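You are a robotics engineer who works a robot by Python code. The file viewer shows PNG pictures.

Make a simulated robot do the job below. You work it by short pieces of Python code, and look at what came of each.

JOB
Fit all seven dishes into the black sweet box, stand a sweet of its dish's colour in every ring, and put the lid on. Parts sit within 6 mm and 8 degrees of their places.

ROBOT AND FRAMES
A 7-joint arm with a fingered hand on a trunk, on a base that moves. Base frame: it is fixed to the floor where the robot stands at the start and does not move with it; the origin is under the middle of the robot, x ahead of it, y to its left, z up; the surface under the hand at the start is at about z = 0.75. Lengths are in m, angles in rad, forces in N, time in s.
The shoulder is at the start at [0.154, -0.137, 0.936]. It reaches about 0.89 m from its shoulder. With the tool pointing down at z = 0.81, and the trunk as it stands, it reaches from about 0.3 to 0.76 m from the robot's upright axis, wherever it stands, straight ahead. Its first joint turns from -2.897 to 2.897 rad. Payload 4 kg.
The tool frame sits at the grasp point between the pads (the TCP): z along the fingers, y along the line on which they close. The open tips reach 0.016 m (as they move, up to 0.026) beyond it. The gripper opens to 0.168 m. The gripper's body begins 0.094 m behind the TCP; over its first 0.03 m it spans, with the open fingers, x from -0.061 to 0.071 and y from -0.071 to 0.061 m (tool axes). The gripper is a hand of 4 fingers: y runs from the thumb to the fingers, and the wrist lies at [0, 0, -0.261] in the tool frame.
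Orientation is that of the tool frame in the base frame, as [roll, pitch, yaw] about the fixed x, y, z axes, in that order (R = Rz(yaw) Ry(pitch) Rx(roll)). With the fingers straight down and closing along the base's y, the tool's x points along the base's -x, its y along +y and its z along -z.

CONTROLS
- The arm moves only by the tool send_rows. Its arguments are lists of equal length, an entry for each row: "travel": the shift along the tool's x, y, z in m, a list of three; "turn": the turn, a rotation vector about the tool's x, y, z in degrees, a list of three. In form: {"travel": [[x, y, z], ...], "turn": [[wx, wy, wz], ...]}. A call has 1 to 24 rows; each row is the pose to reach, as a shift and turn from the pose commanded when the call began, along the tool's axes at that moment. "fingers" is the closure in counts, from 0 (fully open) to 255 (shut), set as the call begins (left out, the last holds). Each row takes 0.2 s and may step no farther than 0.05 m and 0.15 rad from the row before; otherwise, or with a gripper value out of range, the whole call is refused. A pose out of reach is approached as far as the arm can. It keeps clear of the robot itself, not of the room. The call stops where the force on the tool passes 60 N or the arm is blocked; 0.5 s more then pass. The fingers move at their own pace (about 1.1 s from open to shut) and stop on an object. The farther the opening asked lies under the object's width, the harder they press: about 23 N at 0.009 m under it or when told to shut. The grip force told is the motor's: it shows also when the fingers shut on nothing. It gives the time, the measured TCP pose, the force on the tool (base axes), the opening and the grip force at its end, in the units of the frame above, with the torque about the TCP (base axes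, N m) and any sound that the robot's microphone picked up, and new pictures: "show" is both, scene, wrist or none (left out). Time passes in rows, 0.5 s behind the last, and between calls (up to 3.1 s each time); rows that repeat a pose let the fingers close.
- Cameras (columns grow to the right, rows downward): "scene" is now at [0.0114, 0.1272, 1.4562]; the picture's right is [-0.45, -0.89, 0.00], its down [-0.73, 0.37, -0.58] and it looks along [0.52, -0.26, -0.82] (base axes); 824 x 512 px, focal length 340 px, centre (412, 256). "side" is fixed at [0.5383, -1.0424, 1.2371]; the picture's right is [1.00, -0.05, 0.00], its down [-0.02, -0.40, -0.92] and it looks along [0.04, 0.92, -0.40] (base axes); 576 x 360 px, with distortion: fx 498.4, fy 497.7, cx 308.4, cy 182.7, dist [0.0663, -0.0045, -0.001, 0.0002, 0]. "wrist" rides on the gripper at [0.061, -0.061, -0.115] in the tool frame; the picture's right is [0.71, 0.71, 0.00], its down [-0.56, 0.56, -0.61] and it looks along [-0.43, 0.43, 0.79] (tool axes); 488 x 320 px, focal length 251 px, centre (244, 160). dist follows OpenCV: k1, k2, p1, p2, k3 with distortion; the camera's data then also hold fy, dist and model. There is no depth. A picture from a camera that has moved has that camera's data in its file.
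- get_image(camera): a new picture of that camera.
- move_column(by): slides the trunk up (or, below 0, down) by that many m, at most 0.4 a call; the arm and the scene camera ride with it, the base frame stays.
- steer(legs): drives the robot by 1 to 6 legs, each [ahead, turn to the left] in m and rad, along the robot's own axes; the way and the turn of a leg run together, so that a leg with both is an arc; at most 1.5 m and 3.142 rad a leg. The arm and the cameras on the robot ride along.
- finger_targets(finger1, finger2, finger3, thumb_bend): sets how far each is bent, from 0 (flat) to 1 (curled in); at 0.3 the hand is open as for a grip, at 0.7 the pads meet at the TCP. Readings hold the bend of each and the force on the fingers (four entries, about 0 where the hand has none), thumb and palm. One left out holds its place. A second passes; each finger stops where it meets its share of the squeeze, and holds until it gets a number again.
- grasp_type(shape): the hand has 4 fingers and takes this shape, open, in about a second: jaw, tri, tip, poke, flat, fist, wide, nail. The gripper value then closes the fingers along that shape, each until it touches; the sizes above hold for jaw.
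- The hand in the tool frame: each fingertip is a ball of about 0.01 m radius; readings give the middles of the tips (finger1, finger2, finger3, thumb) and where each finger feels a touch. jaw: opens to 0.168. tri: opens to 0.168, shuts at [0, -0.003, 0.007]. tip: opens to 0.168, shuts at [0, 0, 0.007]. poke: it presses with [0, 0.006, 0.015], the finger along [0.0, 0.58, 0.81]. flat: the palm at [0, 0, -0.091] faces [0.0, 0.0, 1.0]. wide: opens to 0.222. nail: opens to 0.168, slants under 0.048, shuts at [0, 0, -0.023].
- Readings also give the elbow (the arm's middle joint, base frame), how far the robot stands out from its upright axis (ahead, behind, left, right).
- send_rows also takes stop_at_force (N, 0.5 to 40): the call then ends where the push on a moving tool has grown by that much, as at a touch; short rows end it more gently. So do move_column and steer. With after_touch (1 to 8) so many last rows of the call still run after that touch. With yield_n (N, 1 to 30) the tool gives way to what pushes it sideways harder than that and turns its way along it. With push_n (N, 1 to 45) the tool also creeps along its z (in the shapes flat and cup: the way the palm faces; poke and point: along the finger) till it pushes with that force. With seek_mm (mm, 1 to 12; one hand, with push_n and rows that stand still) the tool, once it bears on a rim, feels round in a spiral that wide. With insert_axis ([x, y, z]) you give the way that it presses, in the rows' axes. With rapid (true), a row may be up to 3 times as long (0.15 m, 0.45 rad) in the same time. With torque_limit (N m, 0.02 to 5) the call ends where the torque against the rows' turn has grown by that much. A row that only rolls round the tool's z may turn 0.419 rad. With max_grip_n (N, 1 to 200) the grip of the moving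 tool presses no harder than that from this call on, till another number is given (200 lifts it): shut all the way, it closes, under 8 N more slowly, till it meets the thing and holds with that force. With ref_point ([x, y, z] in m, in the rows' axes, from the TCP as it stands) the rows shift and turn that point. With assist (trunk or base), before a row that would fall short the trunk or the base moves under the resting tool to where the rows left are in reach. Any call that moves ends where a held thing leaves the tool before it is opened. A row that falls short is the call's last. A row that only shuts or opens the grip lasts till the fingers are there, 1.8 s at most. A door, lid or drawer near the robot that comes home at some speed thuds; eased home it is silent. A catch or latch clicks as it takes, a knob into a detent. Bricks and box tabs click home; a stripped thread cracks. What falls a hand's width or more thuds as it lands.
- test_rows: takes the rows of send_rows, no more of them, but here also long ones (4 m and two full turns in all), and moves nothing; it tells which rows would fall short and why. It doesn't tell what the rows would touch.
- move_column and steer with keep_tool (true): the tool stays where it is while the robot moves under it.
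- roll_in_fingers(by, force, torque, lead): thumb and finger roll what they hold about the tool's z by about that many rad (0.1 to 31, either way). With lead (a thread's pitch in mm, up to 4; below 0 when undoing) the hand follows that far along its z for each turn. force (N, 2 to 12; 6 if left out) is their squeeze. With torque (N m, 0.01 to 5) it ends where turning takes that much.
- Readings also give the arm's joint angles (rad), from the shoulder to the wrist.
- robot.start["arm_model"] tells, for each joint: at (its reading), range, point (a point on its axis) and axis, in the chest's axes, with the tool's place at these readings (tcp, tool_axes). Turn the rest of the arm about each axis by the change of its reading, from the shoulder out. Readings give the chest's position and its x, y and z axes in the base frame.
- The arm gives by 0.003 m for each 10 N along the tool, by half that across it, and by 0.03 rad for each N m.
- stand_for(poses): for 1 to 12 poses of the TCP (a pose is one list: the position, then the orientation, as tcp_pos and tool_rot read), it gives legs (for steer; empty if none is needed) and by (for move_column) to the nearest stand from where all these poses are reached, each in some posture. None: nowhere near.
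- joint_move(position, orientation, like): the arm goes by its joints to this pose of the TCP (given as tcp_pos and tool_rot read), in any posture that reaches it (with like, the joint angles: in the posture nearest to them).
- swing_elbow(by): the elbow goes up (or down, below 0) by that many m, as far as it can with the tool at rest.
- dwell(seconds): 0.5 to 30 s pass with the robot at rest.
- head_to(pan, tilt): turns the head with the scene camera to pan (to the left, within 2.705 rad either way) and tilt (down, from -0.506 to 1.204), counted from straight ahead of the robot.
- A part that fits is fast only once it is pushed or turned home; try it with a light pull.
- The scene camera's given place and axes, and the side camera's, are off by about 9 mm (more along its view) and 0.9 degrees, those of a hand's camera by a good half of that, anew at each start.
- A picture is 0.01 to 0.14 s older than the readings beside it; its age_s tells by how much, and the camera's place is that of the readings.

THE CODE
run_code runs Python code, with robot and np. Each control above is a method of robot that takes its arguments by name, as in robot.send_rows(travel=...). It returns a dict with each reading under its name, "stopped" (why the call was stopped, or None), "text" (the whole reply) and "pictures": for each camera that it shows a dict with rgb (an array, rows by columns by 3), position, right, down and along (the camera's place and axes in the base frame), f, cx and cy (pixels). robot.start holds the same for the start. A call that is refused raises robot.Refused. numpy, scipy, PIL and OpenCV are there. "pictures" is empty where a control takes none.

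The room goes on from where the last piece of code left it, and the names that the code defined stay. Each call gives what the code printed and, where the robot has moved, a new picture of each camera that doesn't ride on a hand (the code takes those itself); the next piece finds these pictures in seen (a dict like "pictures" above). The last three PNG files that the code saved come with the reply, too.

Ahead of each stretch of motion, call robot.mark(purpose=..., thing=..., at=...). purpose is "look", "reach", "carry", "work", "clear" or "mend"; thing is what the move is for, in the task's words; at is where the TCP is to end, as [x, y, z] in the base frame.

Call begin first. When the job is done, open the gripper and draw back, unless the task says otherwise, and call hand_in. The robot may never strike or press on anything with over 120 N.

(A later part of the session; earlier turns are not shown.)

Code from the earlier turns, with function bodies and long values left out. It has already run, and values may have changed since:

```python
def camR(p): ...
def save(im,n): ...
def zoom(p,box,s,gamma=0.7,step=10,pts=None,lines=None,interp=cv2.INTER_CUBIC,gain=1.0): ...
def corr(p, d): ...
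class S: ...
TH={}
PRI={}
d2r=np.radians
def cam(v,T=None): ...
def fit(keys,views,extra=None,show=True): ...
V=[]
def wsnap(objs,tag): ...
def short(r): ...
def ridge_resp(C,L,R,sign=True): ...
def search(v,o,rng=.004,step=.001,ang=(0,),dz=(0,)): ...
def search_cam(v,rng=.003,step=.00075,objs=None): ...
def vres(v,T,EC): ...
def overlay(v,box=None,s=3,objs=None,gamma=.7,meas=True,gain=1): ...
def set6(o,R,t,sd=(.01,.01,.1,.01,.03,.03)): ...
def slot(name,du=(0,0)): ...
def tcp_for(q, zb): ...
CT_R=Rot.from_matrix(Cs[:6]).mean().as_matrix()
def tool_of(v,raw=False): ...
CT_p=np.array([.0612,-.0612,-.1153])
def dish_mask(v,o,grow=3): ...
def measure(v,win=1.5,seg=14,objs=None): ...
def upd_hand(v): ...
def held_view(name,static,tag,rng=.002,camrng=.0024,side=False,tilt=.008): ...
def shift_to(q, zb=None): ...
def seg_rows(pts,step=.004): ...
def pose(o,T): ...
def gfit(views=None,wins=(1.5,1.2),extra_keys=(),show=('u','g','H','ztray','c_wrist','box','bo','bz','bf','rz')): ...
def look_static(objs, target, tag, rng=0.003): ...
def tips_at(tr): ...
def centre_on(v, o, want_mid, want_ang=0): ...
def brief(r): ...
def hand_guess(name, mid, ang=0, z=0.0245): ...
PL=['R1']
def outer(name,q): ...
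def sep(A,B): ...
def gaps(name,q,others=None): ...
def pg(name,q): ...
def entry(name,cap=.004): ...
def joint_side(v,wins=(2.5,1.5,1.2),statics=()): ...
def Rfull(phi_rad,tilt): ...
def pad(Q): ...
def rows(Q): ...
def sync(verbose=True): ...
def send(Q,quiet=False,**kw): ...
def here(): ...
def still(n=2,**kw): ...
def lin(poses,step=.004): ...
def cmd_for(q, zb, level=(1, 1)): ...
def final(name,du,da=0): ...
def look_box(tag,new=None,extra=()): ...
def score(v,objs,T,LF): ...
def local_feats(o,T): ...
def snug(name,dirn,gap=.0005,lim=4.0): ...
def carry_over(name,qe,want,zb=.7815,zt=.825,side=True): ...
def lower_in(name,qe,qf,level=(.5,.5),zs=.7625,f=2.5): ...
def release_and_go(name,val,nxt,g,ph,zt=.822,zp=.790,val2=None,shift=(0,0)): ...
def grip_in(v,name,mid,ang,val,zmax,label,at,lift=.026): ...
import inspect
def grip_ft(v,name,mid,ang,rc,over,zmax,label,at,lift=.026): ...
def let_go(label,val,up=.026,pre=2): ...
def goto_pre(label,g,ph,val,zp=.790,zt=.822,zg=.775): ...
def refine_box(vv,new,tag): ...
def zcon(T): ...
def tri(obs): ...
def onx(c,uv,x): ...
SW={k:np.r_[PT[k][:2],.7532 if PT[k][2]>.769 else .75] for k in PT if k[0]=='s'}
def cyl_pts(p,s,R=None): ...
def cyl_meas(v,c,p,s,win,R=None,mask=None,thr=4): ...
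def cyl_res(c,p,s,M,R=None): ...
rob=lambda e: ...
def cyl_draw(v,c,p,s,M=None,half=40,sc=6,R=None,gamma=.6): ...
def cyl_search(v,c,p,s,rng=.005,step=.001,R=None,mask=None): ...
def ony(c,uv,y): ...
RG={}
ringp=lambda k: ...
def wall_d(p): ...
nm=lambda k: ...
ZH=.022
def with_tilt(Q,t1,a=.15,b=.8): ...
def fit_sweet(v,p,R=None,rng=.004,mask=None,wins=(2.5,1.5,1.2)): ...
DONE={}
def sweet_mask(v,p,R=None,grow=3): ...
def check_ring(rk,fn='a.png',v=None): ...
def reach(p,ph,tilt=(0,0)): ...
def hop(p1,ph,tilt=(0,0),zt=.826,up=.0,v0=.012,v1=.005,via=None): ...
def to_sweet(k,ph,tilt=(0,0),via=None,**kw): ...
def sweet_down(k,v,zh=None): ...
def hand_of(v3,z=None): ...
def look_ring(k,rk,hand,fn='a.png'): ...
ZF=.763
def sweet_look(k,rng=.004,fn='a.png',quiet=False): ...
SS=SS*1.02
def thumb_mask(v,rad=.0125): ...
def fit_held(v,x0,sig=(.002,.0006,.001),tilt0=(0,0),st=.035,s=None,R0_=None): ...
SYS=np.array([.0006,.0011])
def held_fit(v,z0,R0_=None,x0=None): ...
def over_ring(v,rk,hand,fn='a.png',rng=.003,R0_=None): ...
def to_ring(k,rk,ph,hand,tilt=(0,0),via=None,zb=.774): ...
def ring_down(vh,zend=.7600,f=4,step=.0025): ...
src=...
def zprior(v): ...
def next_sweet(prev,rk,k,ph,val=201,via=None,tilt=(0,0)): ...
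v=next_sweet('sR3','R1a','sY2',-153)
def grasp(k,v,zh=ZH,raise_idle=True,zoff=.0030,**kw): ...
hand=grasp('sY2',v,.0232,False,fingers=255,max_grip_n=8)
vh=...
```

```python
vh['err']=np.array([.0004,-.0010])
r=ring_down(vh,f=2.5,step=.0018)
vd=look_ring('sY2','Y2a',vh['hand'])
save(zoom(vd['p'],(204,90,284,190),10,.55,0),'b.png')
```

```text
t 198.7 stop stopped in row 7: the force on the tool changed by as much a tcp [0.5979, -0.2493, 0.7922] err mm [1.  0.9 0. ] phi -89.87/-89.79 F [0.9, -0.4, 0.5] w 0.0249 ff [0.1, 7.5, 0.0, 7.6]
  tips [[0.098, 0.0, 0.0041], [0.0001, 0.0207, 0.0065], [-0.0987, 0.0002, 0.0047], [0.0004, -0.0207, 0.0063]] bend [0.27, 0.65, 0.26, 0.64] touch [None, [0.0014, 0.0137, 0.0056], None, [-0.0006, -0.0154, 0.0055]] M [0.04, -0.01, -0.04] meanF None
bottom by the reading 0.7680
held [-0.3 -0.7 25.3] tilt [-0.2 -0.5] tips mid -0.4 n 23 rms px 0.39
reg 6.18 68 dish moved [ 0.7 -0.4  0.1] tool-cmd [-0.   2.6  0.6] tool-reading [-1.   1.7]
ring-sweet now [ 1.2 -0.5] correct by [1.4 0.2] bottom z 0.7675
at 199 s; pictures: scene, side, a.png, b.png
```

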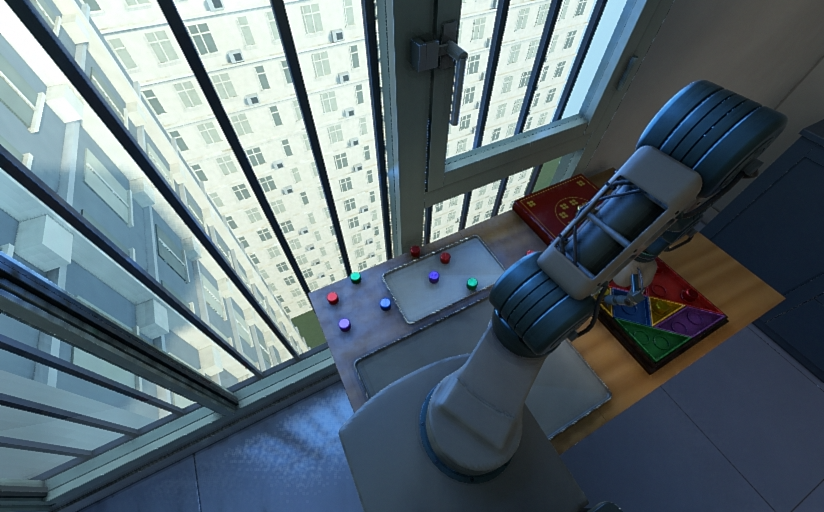

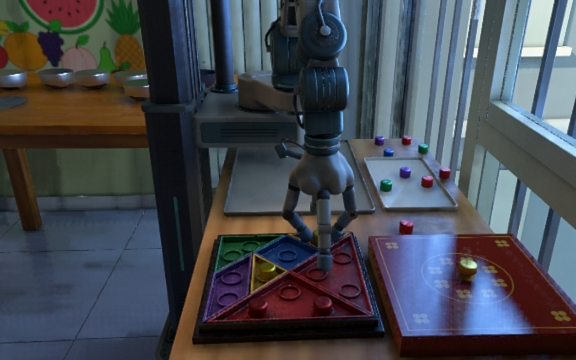

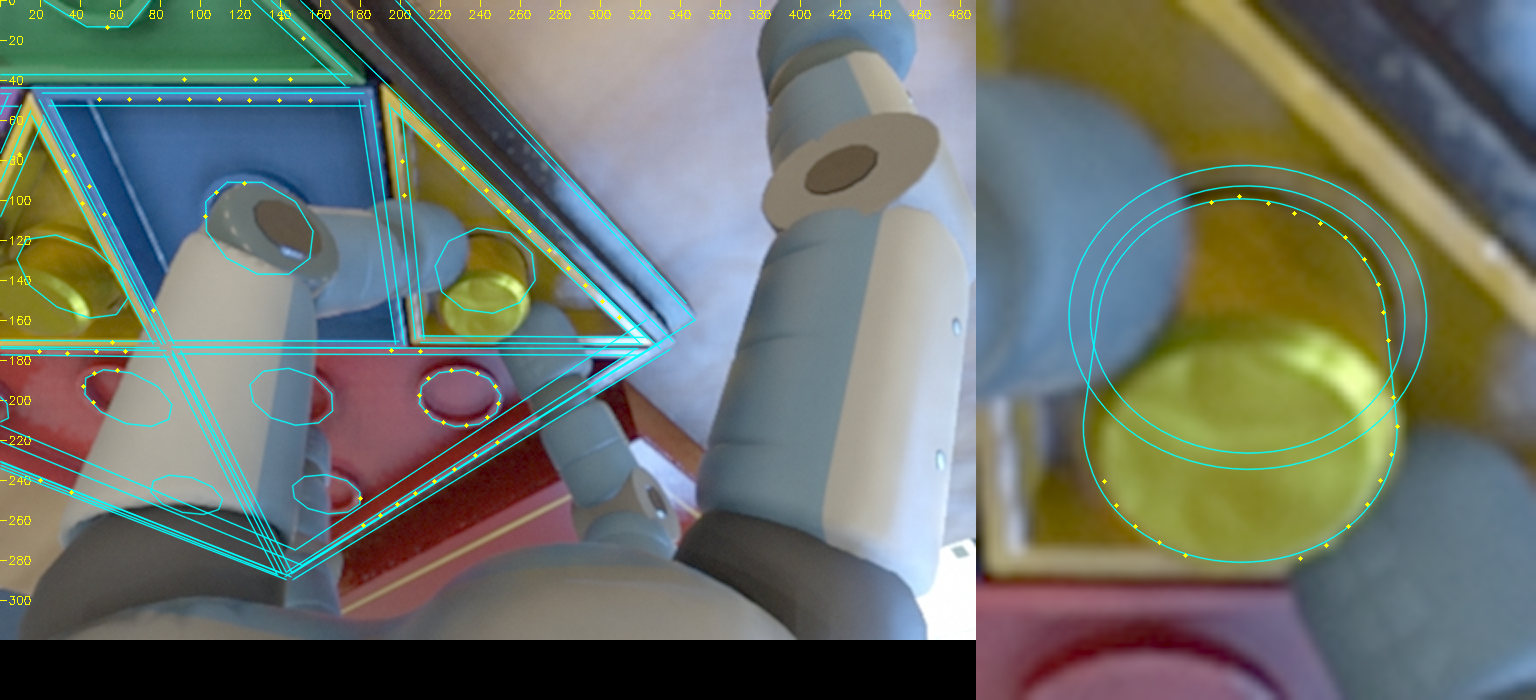

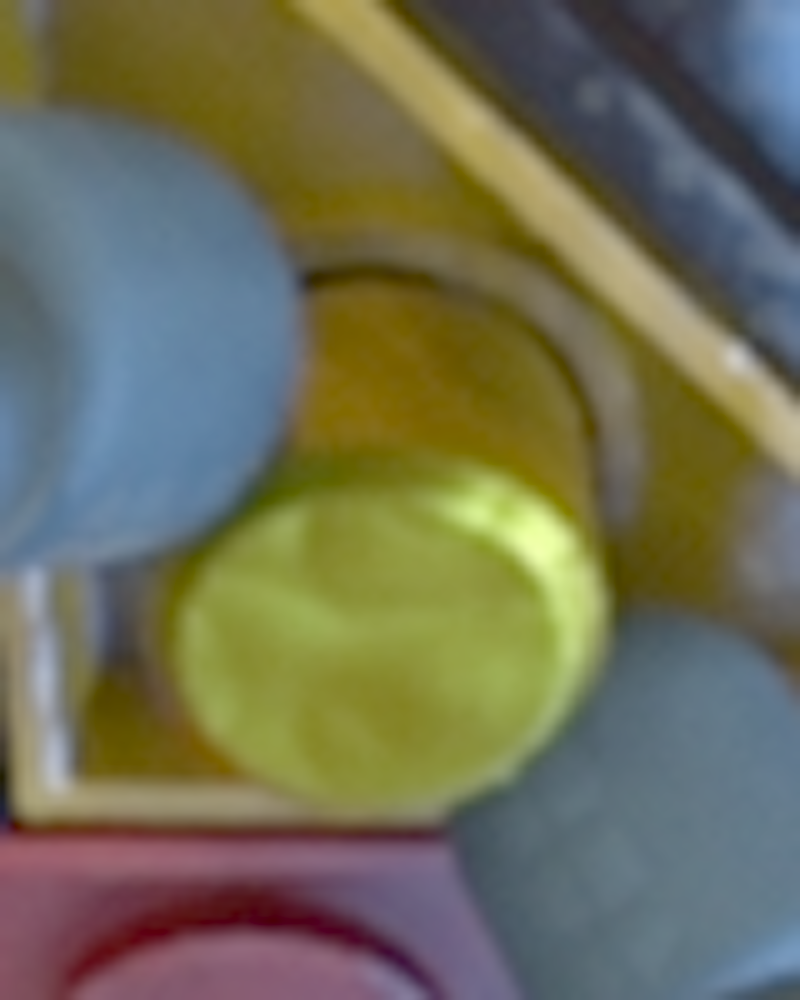

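```python
SW['sR4'][:2]+=[.0012,0]
for k in ('sR4','sG1','sP1'): SW[k][2]=.7532
v=next_sweet('sY2','Y2a','sR4',-38,val=202)
```

```text
t 201.0 stop  tcp [0.5974, -0.2504, 0.8225] err mm [ 0.5 -0.2  0.3] phi -89.82/-89.79 F [-1.0, 0.0, -0.9] w 0.0345 ff [0.1, 0.1, 0.0, 0.0]
  tips [[0.1225, -0.0009, -0.011], [-0.0001, 0.0262, 0.0065], [-0.1218, -0.0002, -0.0112], [-0.0002, -0.0272, 0.0057]] bend [0.07, 0.62, 0.06, 0.61] touch None M [0.0, -0.02, 0.02] meanF None
Y2a sweet - ring mm [-0.  -1.1] n 14 rms 0.92 dish moved [ 0.5  0.2 -0.3]
t 203.8 stop  tcp [0.8707, 0.0306, 0.7939] err mm [ 0.6  0.9 -2.3] phi -38.19/-38.00 F [0.1, 0.4, 0.2] w 0.0346 ff [0.0, 0.0, 0.1, 0.0]
  tips [[0.124, 0.0, -0.0132], [-0.0001, 0.0262, 0.0065], [-0.1241, 0.0, -0.0123], [-0.0002, -0.0272, 0.0057]] bend [0.04, 0.62, 0.05, 0.61] touch None M [-0.01, 0.02, 0.0] meanF None
sR4 at [0.8721 0.031  0.7491] in tool [-1.4  1.3 27.8] n 25 rms 0.76 tool-cmd [ 0.1  1.1 -1.2]
at 204 s; pictures: scene, side, b.png, a.png, c.png
```

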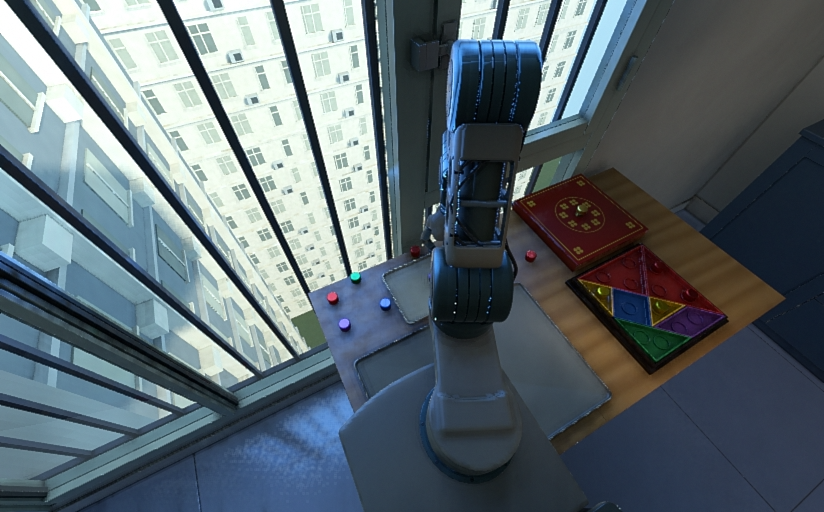

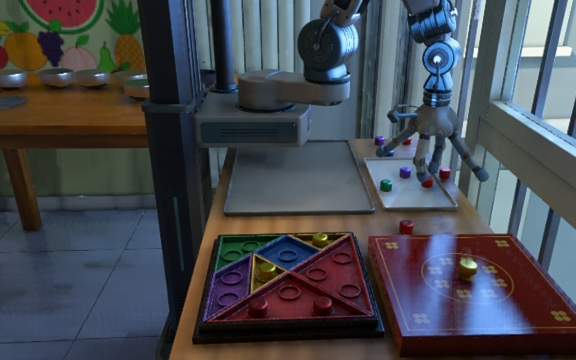

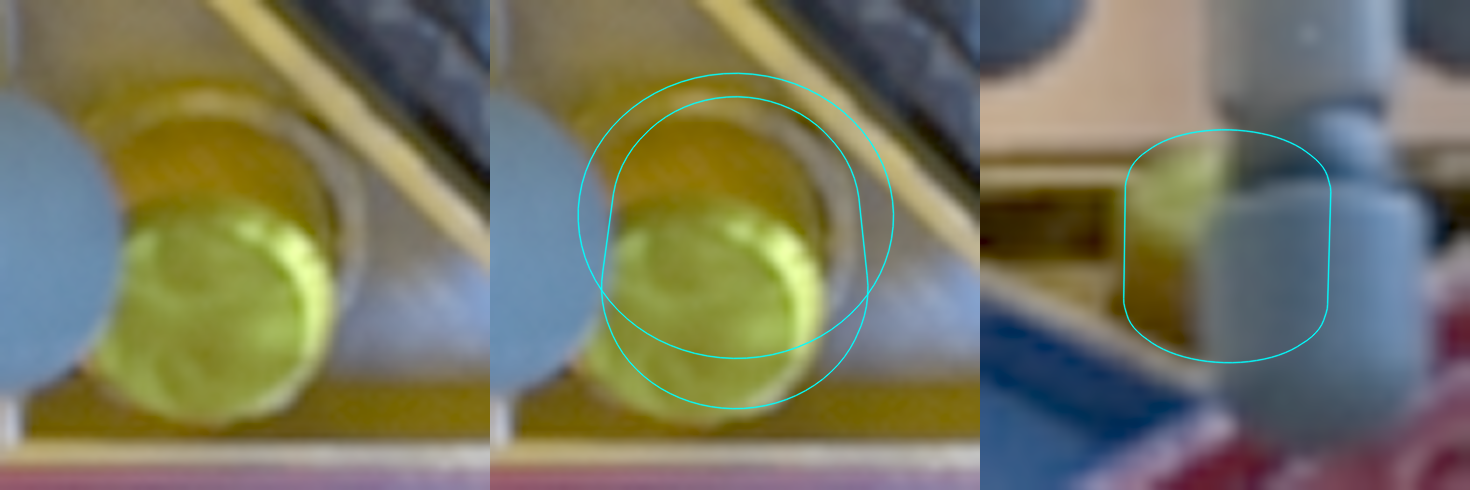

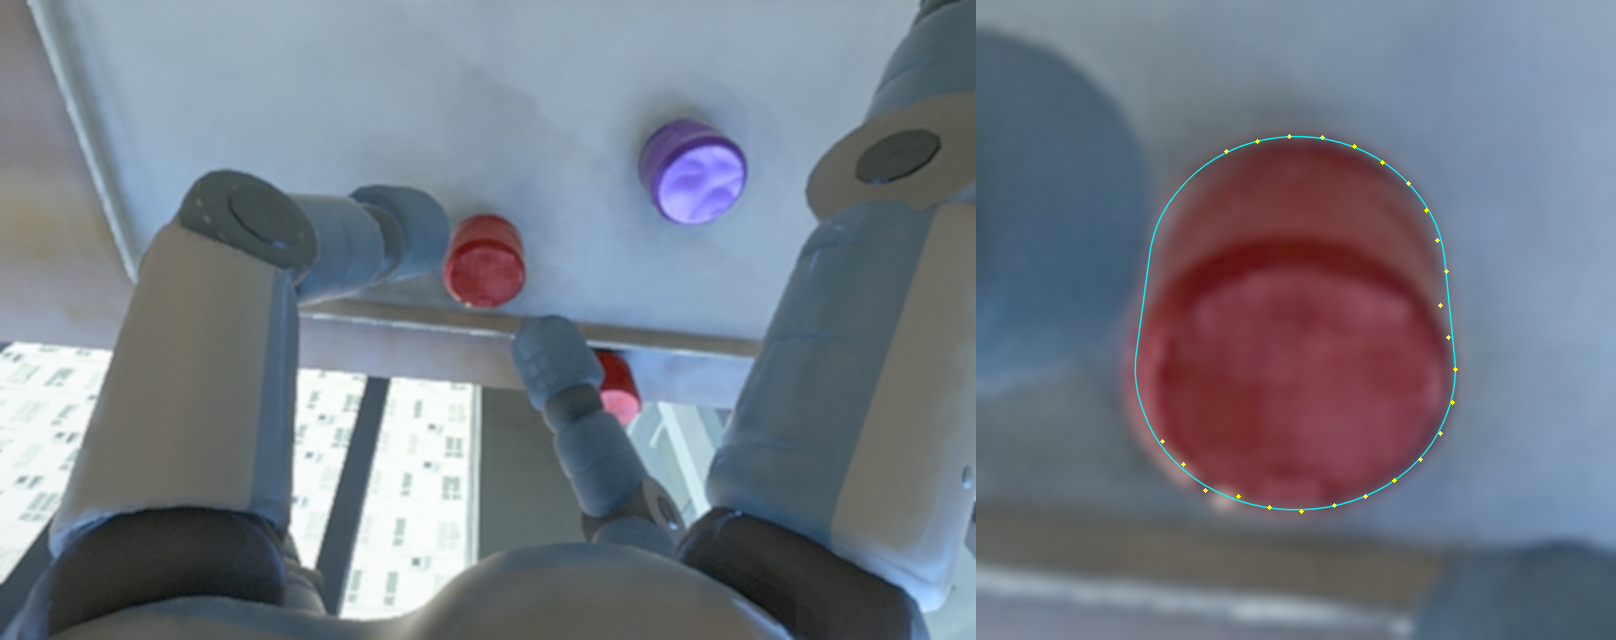

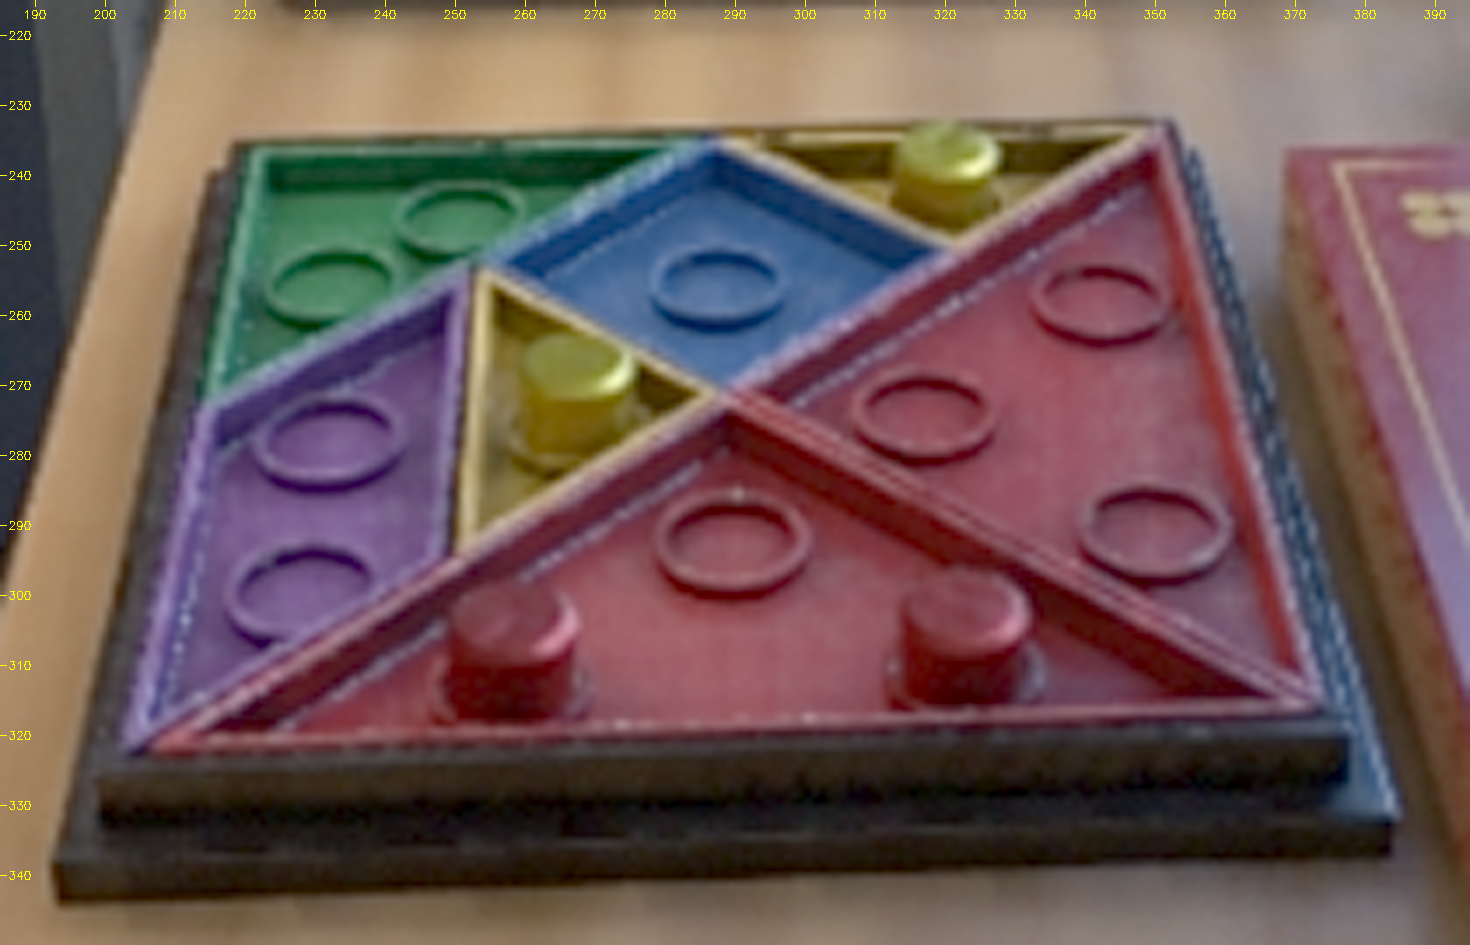

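```python
def refit_all(v,moved=(),fn='c.png'):
    m0=v['mask'].copy(); m=m0.copy()
    for k_ in DONE: m|=sweet_mask(v,np.r_[ringp(k_),ZF],grow=7)
    v['mask']=m; objs=[o+'@b' for o in PL]
    TH[v['n']]=np.zeros(6); search_cam(v,.003,.00075,objs=[o for o in objs if o not in moved])
    for o in moved: print(o,search(v,o,.004,.001,ang=(-1,0,1)))
    for o in objs: PRI[o]=(TH[o].copy(),np.array([.0004,.0004,.003])*(4 if o in moved else 1))
    for wn in (2,1.2): measure(v,wn,objs=objs); fit([v['n']]+objs,[v],extra=zprior(v),show=False)
    v['mask']=m0
    for o in objs:
        d=TH[o]-slot(o[:-2]); d[2]=(d[2]+np.pi)%(2*np.pi)-np.pi; print(o,(d*[1000,1000,57.3]).round(1),len(v['A'].get(o,[[]])[0]),end='; ')
    print()
    if fn: save(overlay(v,gamma=.55),fn)
refit_all([v_ for v_ in V if v_['tag']=='Y2a check'][-1],['Y2@b'])
hand=grasp('sR4',v)
if hand is not None:
    r=to_ring('sR4','R2c',-89.5,hand)
    vh=look_ring('sR4','R2c',hand)
```

```text
Y2@b (np.float64(9.54), array([-0.002, -0.004,  0.   ]))
R1@b [ 0.9 -0.8 -0.4] 2; R2@b [ 0.4 -0.2  0.4] 26; Y2@b [-1.2 -3.   0.2] 10; Y1@b [ 0.6 -2.4  0.1] 11; P@b [-0.6 -2.5 -0.6] 7; B@b [ 0.4 -2.4  0.1] 17; G@b [ 0.6 -3.2  0.2] 11; 
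t 205.0 stop  tcp [0.8725, 0.0297, 0.7747] err mm [ 0.8 -0.1 -0.5] phi -38.19/-38.00 F [-0.2, -0.1, 0.2] w 0.0346 ff [0.0, 0.0, 0.0, 0.1]
sR4 at [0.8715 0.0311 0.7504] in tool [0.6 0.2 7.4] n 19 rms 0.99 tool-cmd [0.2 0.8 0.6]
t 206.3 stop  tcp [0.8724, 0.0298, 0.7748] err mm [ 0.7 -0.  -0.4] phi -38.19/-38.00 F [-0.3, -0.1, -0.1] w 0.0271 ff [0.0, 10.3, 0.1, 10.2]
t 207.3 stop  tcp [0.8724, 0.0298, 0.7748] err mm [ 0.7 -0.  -0.4] phi -38.19/-38.00 F [-0.7, 0.0, -0.3] w 0.113 ff [0.0, 10.2, 0.0, 9.9]
  tips [[0.1245, 0.0001, -0.0143], [0.0002, 0.0185, 0.0048], [-0.1231, 0.0001, -0.0127], [0.0001, -0.0208, 0.0053]] bend [0.04, 0.66, 0.05, 0.63] touch [None, [0.0001, 0.0112, 0.0052], None, [0.0007, -0.0144, 0.0049]] M [-0.03, 0.01, -0.02] meanF [0.17, -0.03, 0.03]
held [ 0.9 -1.4 24. ] tilt [-0.1  1.3] tips mid -1.4 n 29 rms px 0.52
t 210.8 stop  tcp [0.5866, -0.3482, 0.7985] err mm [ 0.1 -0.4  0.5] phi -89.30/-89.50 F [-0.3, -1.1, 0.1] w 0.1129 ff [0.0, 10.0, 0.0, 9.8]
  tips [[0.1245, 0.0001, -0.0143], [0.0002, 0.0185, 0.0048], [-0.1231, 0.0001, -0.0127], [0.0001, -0.0208, 0.0053]] bend [0.04, 0.66, 0.06, 0.63] touch [None, [0.0005, 0.0121, 0.0054], None, [0.001, -0.0135, 0.0044]] M [0.02, 0.03, 0.01] meanF None
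held [ 1.2 -1.3 23.8] tilt [-0.1  0.1] tips mid -0.9 n 28 rms px 0.28
reg 7.17 110 dish moved [-0.2  0.1 -0.3] tool-cmd [0.1 0.6 0.4] tool-reading [0.  0.9]
ring-sweet now [0.3 0.8] correct by [0.2 0.6] bottom z 0.7745
at 211 s; pictures: scene, side, c.png, b.png, a.png
```

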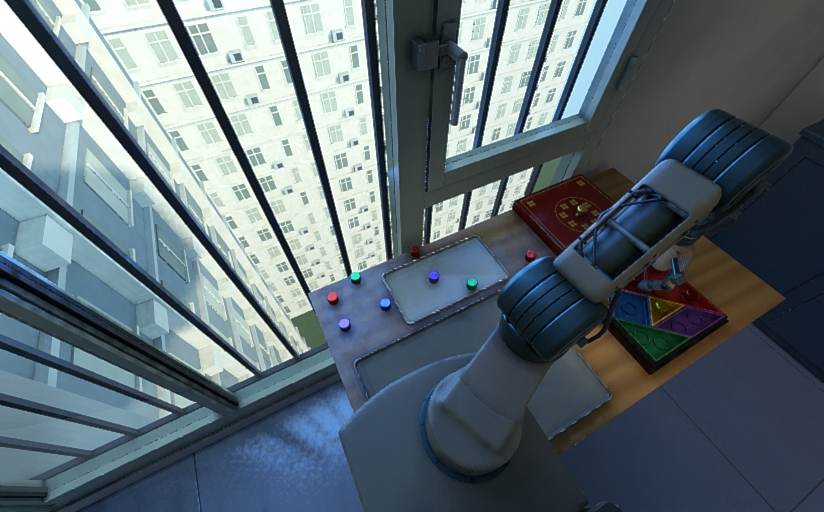

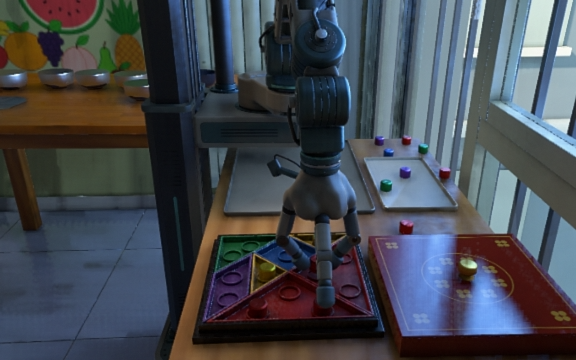

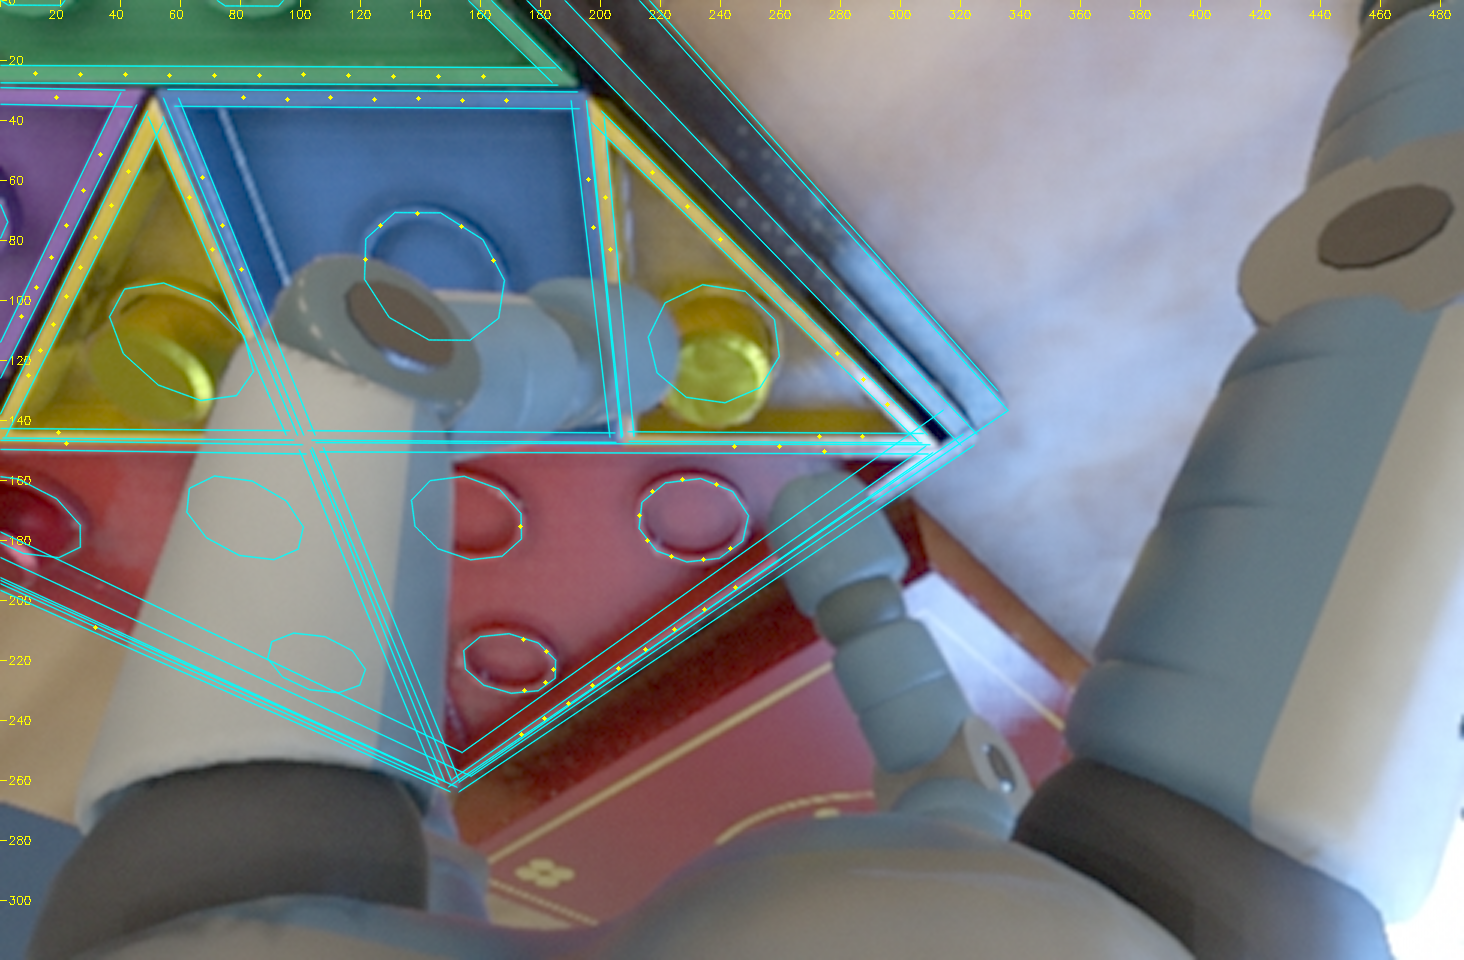

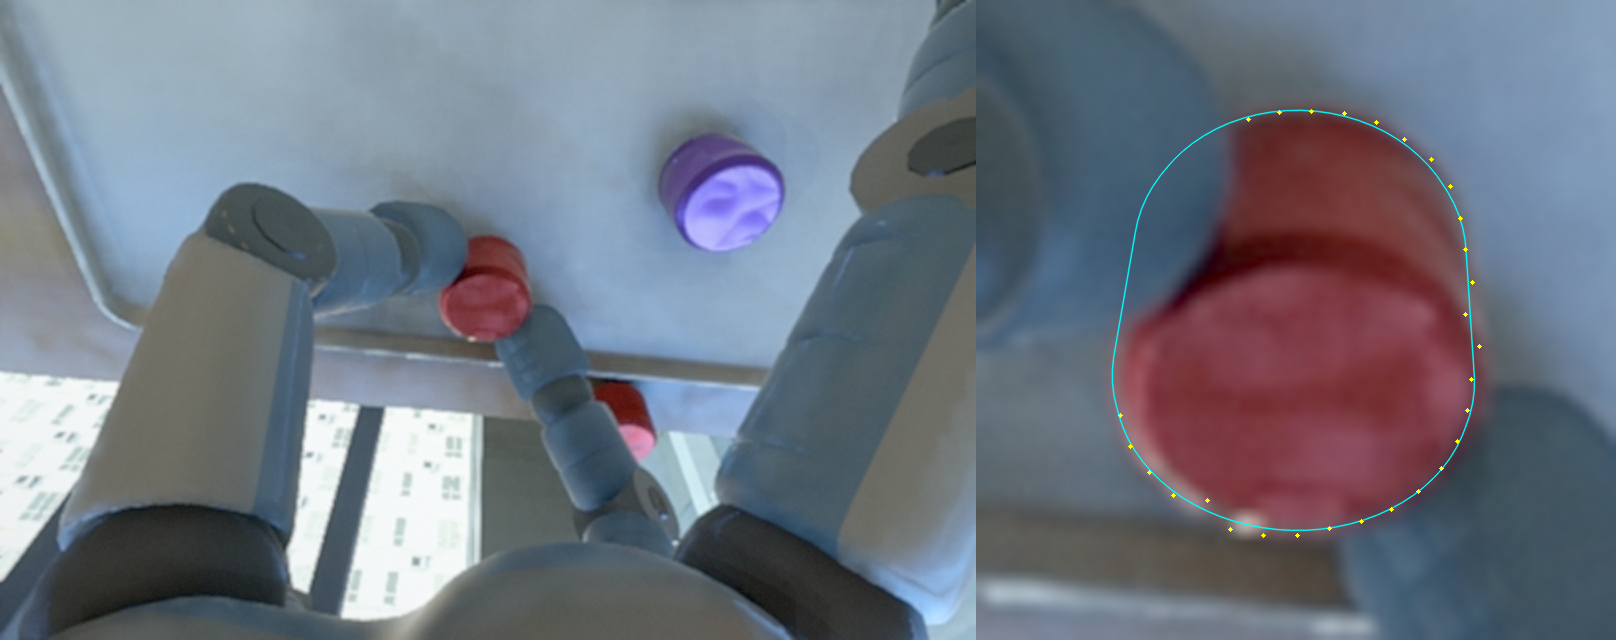

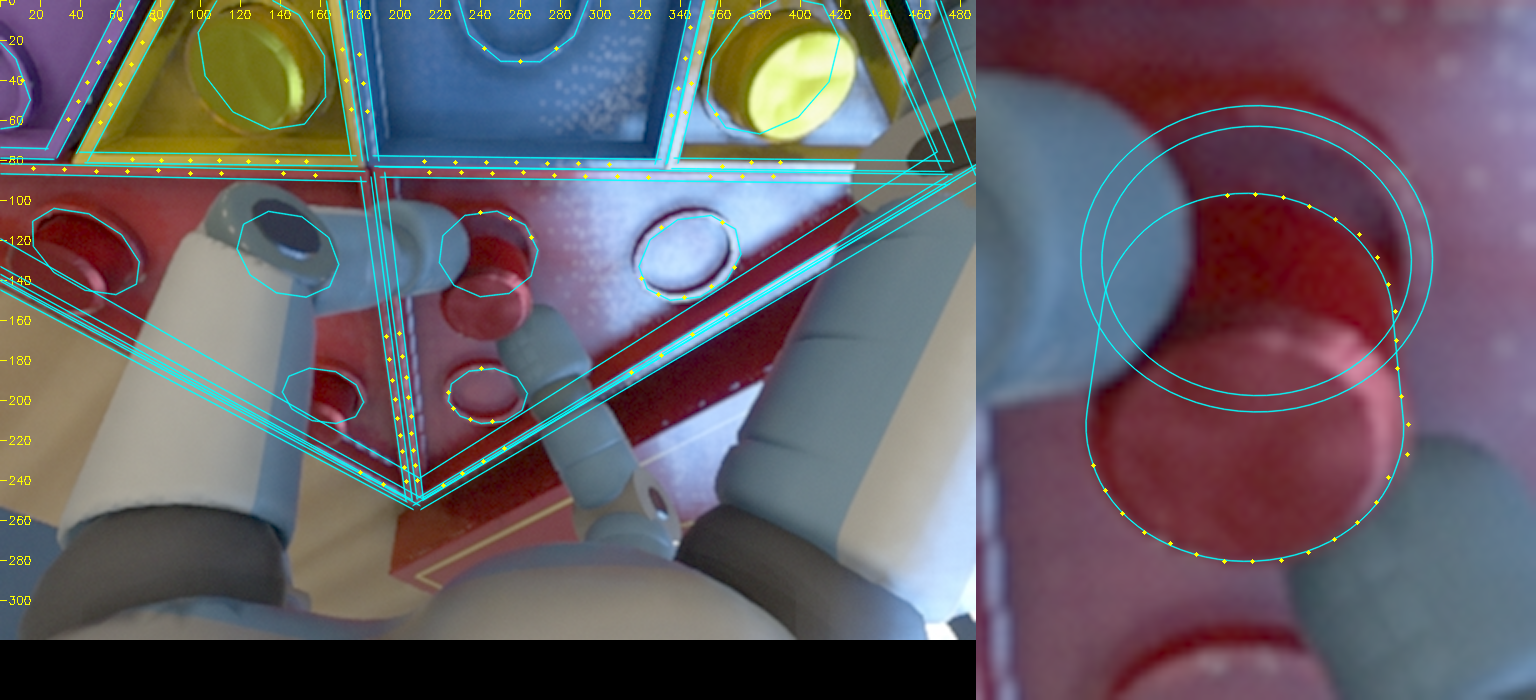

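```python
import inspect
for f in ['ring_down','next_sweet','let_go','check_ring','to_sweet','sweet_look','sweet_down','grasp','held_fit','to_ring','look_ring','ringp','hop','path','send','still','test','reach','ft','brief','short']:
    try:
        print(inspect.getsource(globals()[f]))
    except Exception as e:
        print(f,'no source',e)
print(SW); print(DONE); print(vh.keys() if isinstance(vh,dict) else type(vh))
```

```text
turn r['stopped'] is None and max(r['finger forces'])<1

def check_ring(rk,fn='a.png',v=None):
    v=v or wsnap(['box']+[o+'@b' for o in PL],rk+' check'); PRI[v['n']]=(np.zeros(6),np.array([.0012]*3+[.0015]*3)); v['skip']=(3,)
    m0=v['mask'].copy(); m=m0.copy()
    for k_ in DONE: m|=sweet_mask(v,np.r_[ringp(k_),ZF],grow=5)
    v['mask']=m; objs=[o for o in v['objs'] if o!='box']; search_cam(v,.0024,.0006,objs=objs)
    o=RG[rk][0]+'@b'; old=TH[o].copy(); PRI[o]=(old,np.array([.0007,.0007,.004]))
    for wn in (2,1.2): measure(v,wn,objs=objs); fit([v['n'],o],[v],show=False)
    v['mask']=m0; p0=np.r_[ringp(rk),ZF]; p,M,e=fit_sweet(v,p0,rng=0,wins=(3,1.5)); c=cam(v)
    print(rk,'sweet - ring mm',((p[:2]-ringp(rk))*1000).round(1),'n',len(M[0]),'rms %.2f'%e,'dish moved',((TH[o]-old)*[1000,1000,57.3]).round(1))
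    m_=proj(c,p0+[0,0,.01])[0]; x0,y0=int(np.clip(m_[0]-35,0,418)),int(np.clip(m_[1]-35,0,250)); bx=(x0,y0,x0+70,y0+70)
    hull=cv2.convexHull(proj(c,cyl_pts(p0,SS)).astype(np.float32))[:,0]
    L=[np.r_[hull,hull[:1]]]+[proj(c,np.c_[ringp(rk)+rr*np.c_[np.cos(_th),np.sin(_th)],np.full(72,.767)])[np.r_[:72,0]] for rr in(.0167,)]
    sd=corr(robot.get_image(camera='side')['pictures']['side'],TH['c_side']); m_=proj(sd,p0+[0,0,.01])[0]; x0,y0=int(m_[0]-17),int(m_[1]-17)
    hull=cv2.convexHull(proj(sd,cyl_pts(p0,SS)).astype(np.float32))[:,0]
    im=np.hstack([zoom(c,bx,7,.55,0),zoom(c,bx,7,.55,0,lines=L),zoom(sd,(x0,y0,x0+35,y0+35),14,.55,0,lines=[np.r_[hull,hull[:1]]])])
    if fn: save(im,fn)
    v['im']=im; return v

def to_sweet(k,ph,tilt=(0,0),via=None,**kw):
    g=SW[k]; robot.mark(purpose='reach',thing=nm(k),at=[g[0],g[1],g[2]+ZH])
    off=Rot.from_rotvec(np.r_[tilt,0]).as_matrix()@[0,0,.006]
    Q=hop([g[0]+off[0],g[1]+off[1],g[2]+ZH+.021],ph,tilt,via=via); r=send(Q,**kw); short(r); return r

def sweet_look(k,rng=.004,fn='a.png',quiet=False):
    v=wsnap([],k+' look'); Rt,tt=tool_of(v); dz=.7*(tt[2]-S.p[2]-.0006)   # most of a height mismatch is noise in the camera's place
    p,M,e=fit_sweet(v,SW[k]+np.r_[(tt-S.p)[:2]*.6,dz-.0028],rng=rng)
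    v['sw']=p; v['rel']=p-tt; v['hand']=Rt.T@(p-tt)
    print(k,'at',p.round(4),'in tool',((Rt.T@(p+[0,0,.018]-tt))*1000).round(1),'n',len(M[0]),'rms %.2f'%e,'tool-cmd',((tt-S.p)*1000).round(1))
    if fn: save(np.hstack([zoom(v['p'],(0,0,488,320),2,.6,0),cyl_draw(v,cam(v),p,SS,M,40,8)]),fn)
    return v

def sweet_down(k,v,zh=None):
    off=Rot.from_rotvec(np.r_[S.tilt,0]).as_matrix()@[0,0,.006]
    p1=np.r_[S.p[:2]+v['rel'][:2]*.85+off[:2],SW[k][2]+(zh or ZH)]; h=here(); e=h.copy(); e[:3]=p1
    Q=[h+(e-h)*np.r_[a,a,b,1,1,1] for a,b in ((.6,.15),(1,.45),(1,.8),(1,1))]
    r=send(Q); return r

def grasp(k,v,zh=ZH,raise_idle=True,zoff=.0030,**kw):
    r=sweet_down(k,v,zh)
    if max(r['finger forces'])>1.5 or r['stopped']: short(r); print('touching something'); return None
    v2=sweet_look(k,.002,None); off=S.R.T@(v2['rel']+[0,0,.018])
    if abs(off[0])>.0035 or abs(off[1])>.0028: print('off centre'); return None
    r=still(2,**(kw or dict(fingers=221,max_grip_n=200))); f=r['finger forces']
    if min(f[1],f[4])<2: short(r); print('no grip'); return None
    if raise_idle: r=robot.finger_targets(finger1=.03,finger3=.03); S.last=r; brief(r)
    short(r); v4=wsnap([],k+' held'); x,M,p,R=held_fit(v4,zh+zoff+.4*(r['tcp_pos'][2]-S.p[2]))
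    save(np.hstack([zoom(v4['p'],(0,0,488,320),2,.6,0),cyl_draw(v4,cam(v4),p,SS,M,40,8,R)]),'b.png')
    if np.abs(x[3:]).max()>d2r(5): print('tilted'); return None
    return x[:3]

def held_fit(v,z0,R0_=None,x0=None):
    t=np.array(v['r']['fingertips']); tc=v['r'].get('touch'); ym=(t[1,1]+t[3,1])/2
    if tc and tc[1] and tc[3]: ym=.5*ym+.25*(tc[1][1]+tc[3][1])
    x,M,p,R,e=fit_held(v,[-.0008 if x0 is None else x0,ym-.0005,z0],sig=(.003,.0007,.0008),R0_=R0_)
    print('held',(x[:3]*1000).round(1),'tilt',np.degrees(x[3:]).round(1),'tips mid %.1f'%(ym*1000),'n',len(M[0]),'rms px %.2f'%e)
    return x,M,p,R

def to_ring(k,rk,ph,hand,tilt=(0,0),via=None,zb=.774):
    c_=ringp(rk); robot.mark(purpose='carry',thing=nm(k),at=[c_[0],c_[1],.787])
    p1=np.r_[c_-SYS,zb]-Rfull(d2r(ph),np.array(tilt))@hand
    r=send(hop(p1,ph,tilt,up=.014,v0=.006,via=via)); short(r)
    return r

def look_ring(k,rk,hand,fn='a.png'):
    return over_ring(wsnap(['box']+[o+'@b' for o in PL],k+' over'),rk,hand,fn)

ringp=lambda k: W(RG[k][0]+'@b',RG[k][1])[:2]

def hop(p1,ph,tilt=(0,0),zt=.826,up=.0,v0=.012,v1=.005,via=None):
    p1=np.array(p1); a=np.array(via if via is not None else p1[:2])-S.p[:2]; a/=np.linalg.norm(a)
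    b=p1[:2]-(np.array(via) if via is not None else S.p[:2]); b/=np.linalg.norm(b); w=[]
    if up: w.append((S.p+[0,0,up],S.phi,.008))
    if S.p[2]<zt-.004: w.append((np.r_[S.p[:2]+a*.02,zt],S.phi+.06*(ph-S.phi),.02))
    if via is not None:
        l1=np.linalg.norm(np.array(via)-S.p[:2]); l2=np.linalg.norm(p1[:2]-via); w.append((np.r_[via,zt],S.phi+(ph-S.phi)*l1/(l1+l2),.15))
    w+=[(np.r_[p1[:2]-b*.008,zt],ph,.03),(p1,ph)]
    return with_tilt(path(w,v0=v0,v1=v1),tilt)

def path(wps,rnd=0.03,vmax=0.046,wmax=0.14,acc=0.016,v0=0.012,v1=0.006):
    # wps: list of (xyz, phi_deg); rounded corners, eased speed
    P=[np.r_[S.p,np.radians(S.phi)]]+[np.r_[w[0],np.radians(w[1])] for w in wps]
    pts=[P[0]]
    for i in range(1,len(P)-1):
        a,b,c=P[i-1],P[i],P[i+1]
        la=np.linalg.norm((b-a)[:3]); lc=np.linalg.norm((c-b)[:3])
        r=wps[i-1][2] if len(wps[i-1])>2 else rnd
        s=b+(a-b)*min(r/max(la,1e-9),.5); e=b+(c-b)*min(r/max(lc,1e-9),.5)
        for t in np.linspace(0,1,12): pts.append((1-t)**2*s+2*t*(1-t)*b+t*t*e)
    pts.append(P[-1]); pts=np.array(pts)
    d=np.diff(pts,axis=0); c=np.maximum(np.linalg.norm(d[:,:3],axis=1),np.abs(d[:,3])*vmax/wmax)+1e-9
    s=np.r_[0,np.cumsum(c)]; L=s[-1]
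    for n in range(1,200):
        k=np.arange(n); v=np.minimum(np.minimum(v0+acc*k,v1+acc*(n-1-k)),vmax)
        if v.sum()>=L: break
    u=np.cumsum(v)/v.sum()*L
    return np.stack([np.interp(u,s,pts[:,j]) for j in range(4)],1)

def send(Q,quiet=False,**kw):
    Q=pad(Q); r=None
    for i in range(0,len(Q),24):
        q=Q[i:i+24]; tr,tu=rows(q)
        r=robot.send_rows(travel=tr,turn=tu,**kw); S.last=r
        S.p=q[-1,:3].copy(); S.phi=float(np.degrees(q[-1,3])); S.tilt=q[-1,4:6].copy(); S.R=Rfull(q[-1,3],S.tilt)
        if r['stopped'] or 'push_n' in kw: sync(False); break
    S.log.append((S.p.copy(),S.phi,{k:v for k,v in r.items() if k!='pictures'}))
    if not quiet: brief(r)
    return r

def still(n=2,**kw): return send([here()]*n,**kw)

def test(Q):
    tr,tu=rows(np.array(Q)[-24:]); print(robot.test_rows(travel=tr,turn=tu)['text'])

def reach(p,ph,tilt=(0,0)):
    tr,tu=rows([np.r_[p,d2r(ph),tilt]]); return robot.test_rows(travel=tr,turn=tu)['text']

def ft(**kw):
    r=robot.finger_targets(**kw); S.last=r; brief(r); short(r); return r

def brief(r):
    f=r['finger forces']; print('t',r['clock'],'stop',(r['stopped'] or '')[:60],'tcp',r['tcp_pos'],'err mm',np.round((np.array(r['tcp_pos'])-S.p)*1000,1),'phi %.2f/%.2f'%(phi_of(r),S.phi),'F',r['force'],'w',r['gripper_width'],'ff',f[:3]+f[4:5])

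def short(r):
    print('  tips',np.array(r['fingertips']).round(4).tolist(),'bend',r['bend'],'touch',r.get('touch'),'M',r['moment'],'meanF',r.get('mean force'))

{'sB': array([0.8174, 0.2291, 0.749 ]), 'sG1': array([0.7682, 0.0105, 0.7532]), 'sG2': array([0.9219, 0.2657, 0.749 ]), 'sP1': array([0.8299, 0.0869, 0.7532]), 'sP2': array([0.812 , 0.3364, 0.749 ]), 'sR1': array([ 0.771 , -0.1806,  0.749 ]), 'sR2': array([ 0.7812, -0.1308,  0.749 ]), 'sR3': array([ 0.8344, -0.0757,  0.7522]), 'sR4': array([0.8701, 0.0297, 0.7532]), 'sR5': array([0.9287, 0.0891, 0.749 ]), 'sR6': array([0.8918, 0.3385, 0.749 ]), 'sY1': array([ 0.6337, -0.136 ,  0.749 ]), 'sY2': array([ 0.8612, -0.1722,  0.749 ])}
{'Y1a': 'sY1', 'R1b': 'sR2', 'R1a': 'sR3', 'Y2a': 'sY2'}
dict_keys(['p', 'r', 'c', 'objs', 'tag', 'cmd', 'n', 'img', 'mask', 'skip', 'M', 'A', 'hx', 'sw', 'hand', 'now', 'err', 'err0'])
at 211 s; pictures: none, as the robot has not moved
```

```python
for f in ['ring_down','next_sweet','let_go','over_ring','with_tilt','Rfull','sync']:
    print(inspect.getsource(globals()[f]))
print(RG); print({k:ringp(k).round(4) for k in RG}); print(vh['err'],vh['hand'],vh['now'],SYS,ZF,ZH,SS)
```

```text
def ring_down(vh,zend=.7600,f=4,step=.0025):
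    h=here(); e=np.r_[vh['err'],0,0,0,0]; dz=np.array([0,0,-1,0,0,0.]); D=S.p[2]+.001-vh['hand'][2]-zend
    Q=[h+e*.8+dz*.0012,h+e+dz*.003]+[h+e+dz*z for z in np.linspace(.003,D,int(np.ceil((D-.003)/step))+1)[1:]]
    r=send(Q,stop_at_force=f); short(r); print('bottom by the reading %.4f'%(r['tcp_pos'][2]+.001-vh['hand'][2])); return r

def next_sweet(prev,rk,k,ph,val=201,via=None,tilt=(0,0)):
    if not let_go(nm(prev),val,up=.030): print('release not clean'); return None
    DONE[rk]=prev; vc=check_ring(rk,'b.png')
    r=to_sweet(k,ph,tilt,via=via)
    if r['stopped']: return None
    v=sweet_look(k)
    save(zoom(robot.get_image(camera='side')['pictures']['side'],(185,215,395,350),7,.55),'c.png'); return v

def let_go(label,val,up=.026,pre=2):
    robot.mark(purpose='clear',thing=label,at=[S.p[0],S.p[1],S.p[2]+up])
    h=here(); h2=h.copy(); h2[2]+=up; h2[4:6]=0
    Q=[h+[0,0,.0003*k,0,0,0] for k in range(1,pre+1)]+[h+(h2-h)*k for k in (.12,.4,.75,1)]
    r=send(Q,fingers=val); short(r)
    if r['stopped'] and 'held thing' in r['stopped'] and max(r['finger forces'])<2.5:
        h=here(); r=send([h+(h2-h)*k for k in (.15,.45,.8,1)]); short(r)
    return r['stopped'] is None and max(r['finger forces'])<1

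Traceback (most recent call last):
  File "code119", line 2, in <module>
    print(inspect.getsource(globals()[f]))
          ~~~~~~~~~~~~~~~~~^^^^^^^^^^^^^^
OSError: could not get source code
at 211 s; pictures: none, as the robot has not moved
```

```python
print(RG); print({k:ringp(k).round(4) for k in RG}); print(vh['err'],vh['hand'],vh['now'],SYS,ZF,ZH,SS)
robot.mark(purpose='carry',thing=nm('sR4'),at=[*ringp('R2c'),.787])
r=ring_down(vh)
save(zoom(robot.get_image(camera='wrist')['pictures']['wrist'],(0,0,488,320),2,.6,0),'a.png')
```

```text
{'R1a': ('R1', array([-0.0472,  0.025 ])), 'R1b': ('R1', array([0.0472, 0.025 ])), 'R1c': ('R1', array([0.    , 0.0729])), 'R2a': ('R2', array([-0.0472,  0.025 ])), 'R2b': ('R2', array([0.0472, 0.025 ])), 'R2c': ('R2', array([0.    , 0.0729])), 'Y2a': ('Y2', array([0.    , 0.0249])), 'Y1a': ('Y1', array([0.    , 0.0249])), 'Pa': ('P', array([-0.0283, -0.0002])), 'Pb': ('P', array([0.0283, 0.0002])), 'Ba': ('B', array([0., 0.])), 'Ga': ('G', array([-0.0209,  0.0289])), 'Gb': ('G', array([0.0209, 0.0289]))}
{'R1a': array([ 0.4924, -0.4415]), 'R1b': array([ 0.5867, -0.4415]), 'R1c': array([ 0.5395, -0.3936]), 'R2a': array([ 0.6338, -0.3921]), 'R2b': array([ 0.633 , -0.2977]), 'R2c': array([ 0.5855, -0.3453]), 'Y2a': array([ 0.5963, -0.2524]), 'Y1a': array([ 0.5031, -0.348 ]), 'Pa': array([ 0.4473, -0.4069]), 'Pb': array([ 0.4471, -0.3502]), 'Ba': array([ 0.5378, -0.2875]), 'Ga': array([ 0.4426, -0.2836]), 'Gb': array([ 0.4719, -0.2537])}
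[0.0002 0.0006] [ 0.0011 -0.0013  0.0239] [0.0003 0.0008] [0.0006 0.0011] 0.763 0.022 [0.0132 0.021  0.0021]
t 213.0 stop stopped in row 7: the force on the tool changed by as much a tcp [0.587, -0.3479, 0.7852] err mm [-0.  -0.7  0.2] phi -89.30/-89.50 F [0.2, 0.3, 1.5] w 0.113 ff [0.0, 10.9, 0.1, 10.7]
  tips [[0.1245, 0.0001, -0.0143], [0.0002, 0.0185, 0.0048], [-0.1231, 0.0001, -0.0127], [0.0001, -0.0208, 0.0053]] bend [0.04, 0.66, 0.06, 0.63] touch [None, [0.0003, 0.0121, 0.0047], None, [0.0011, -0.0141, 0.0049]] M [0.01, -0.02, 0.02] meanF None
bottom by the reading 0.7623
at 213 s; pictures: scene, side, a.png
```

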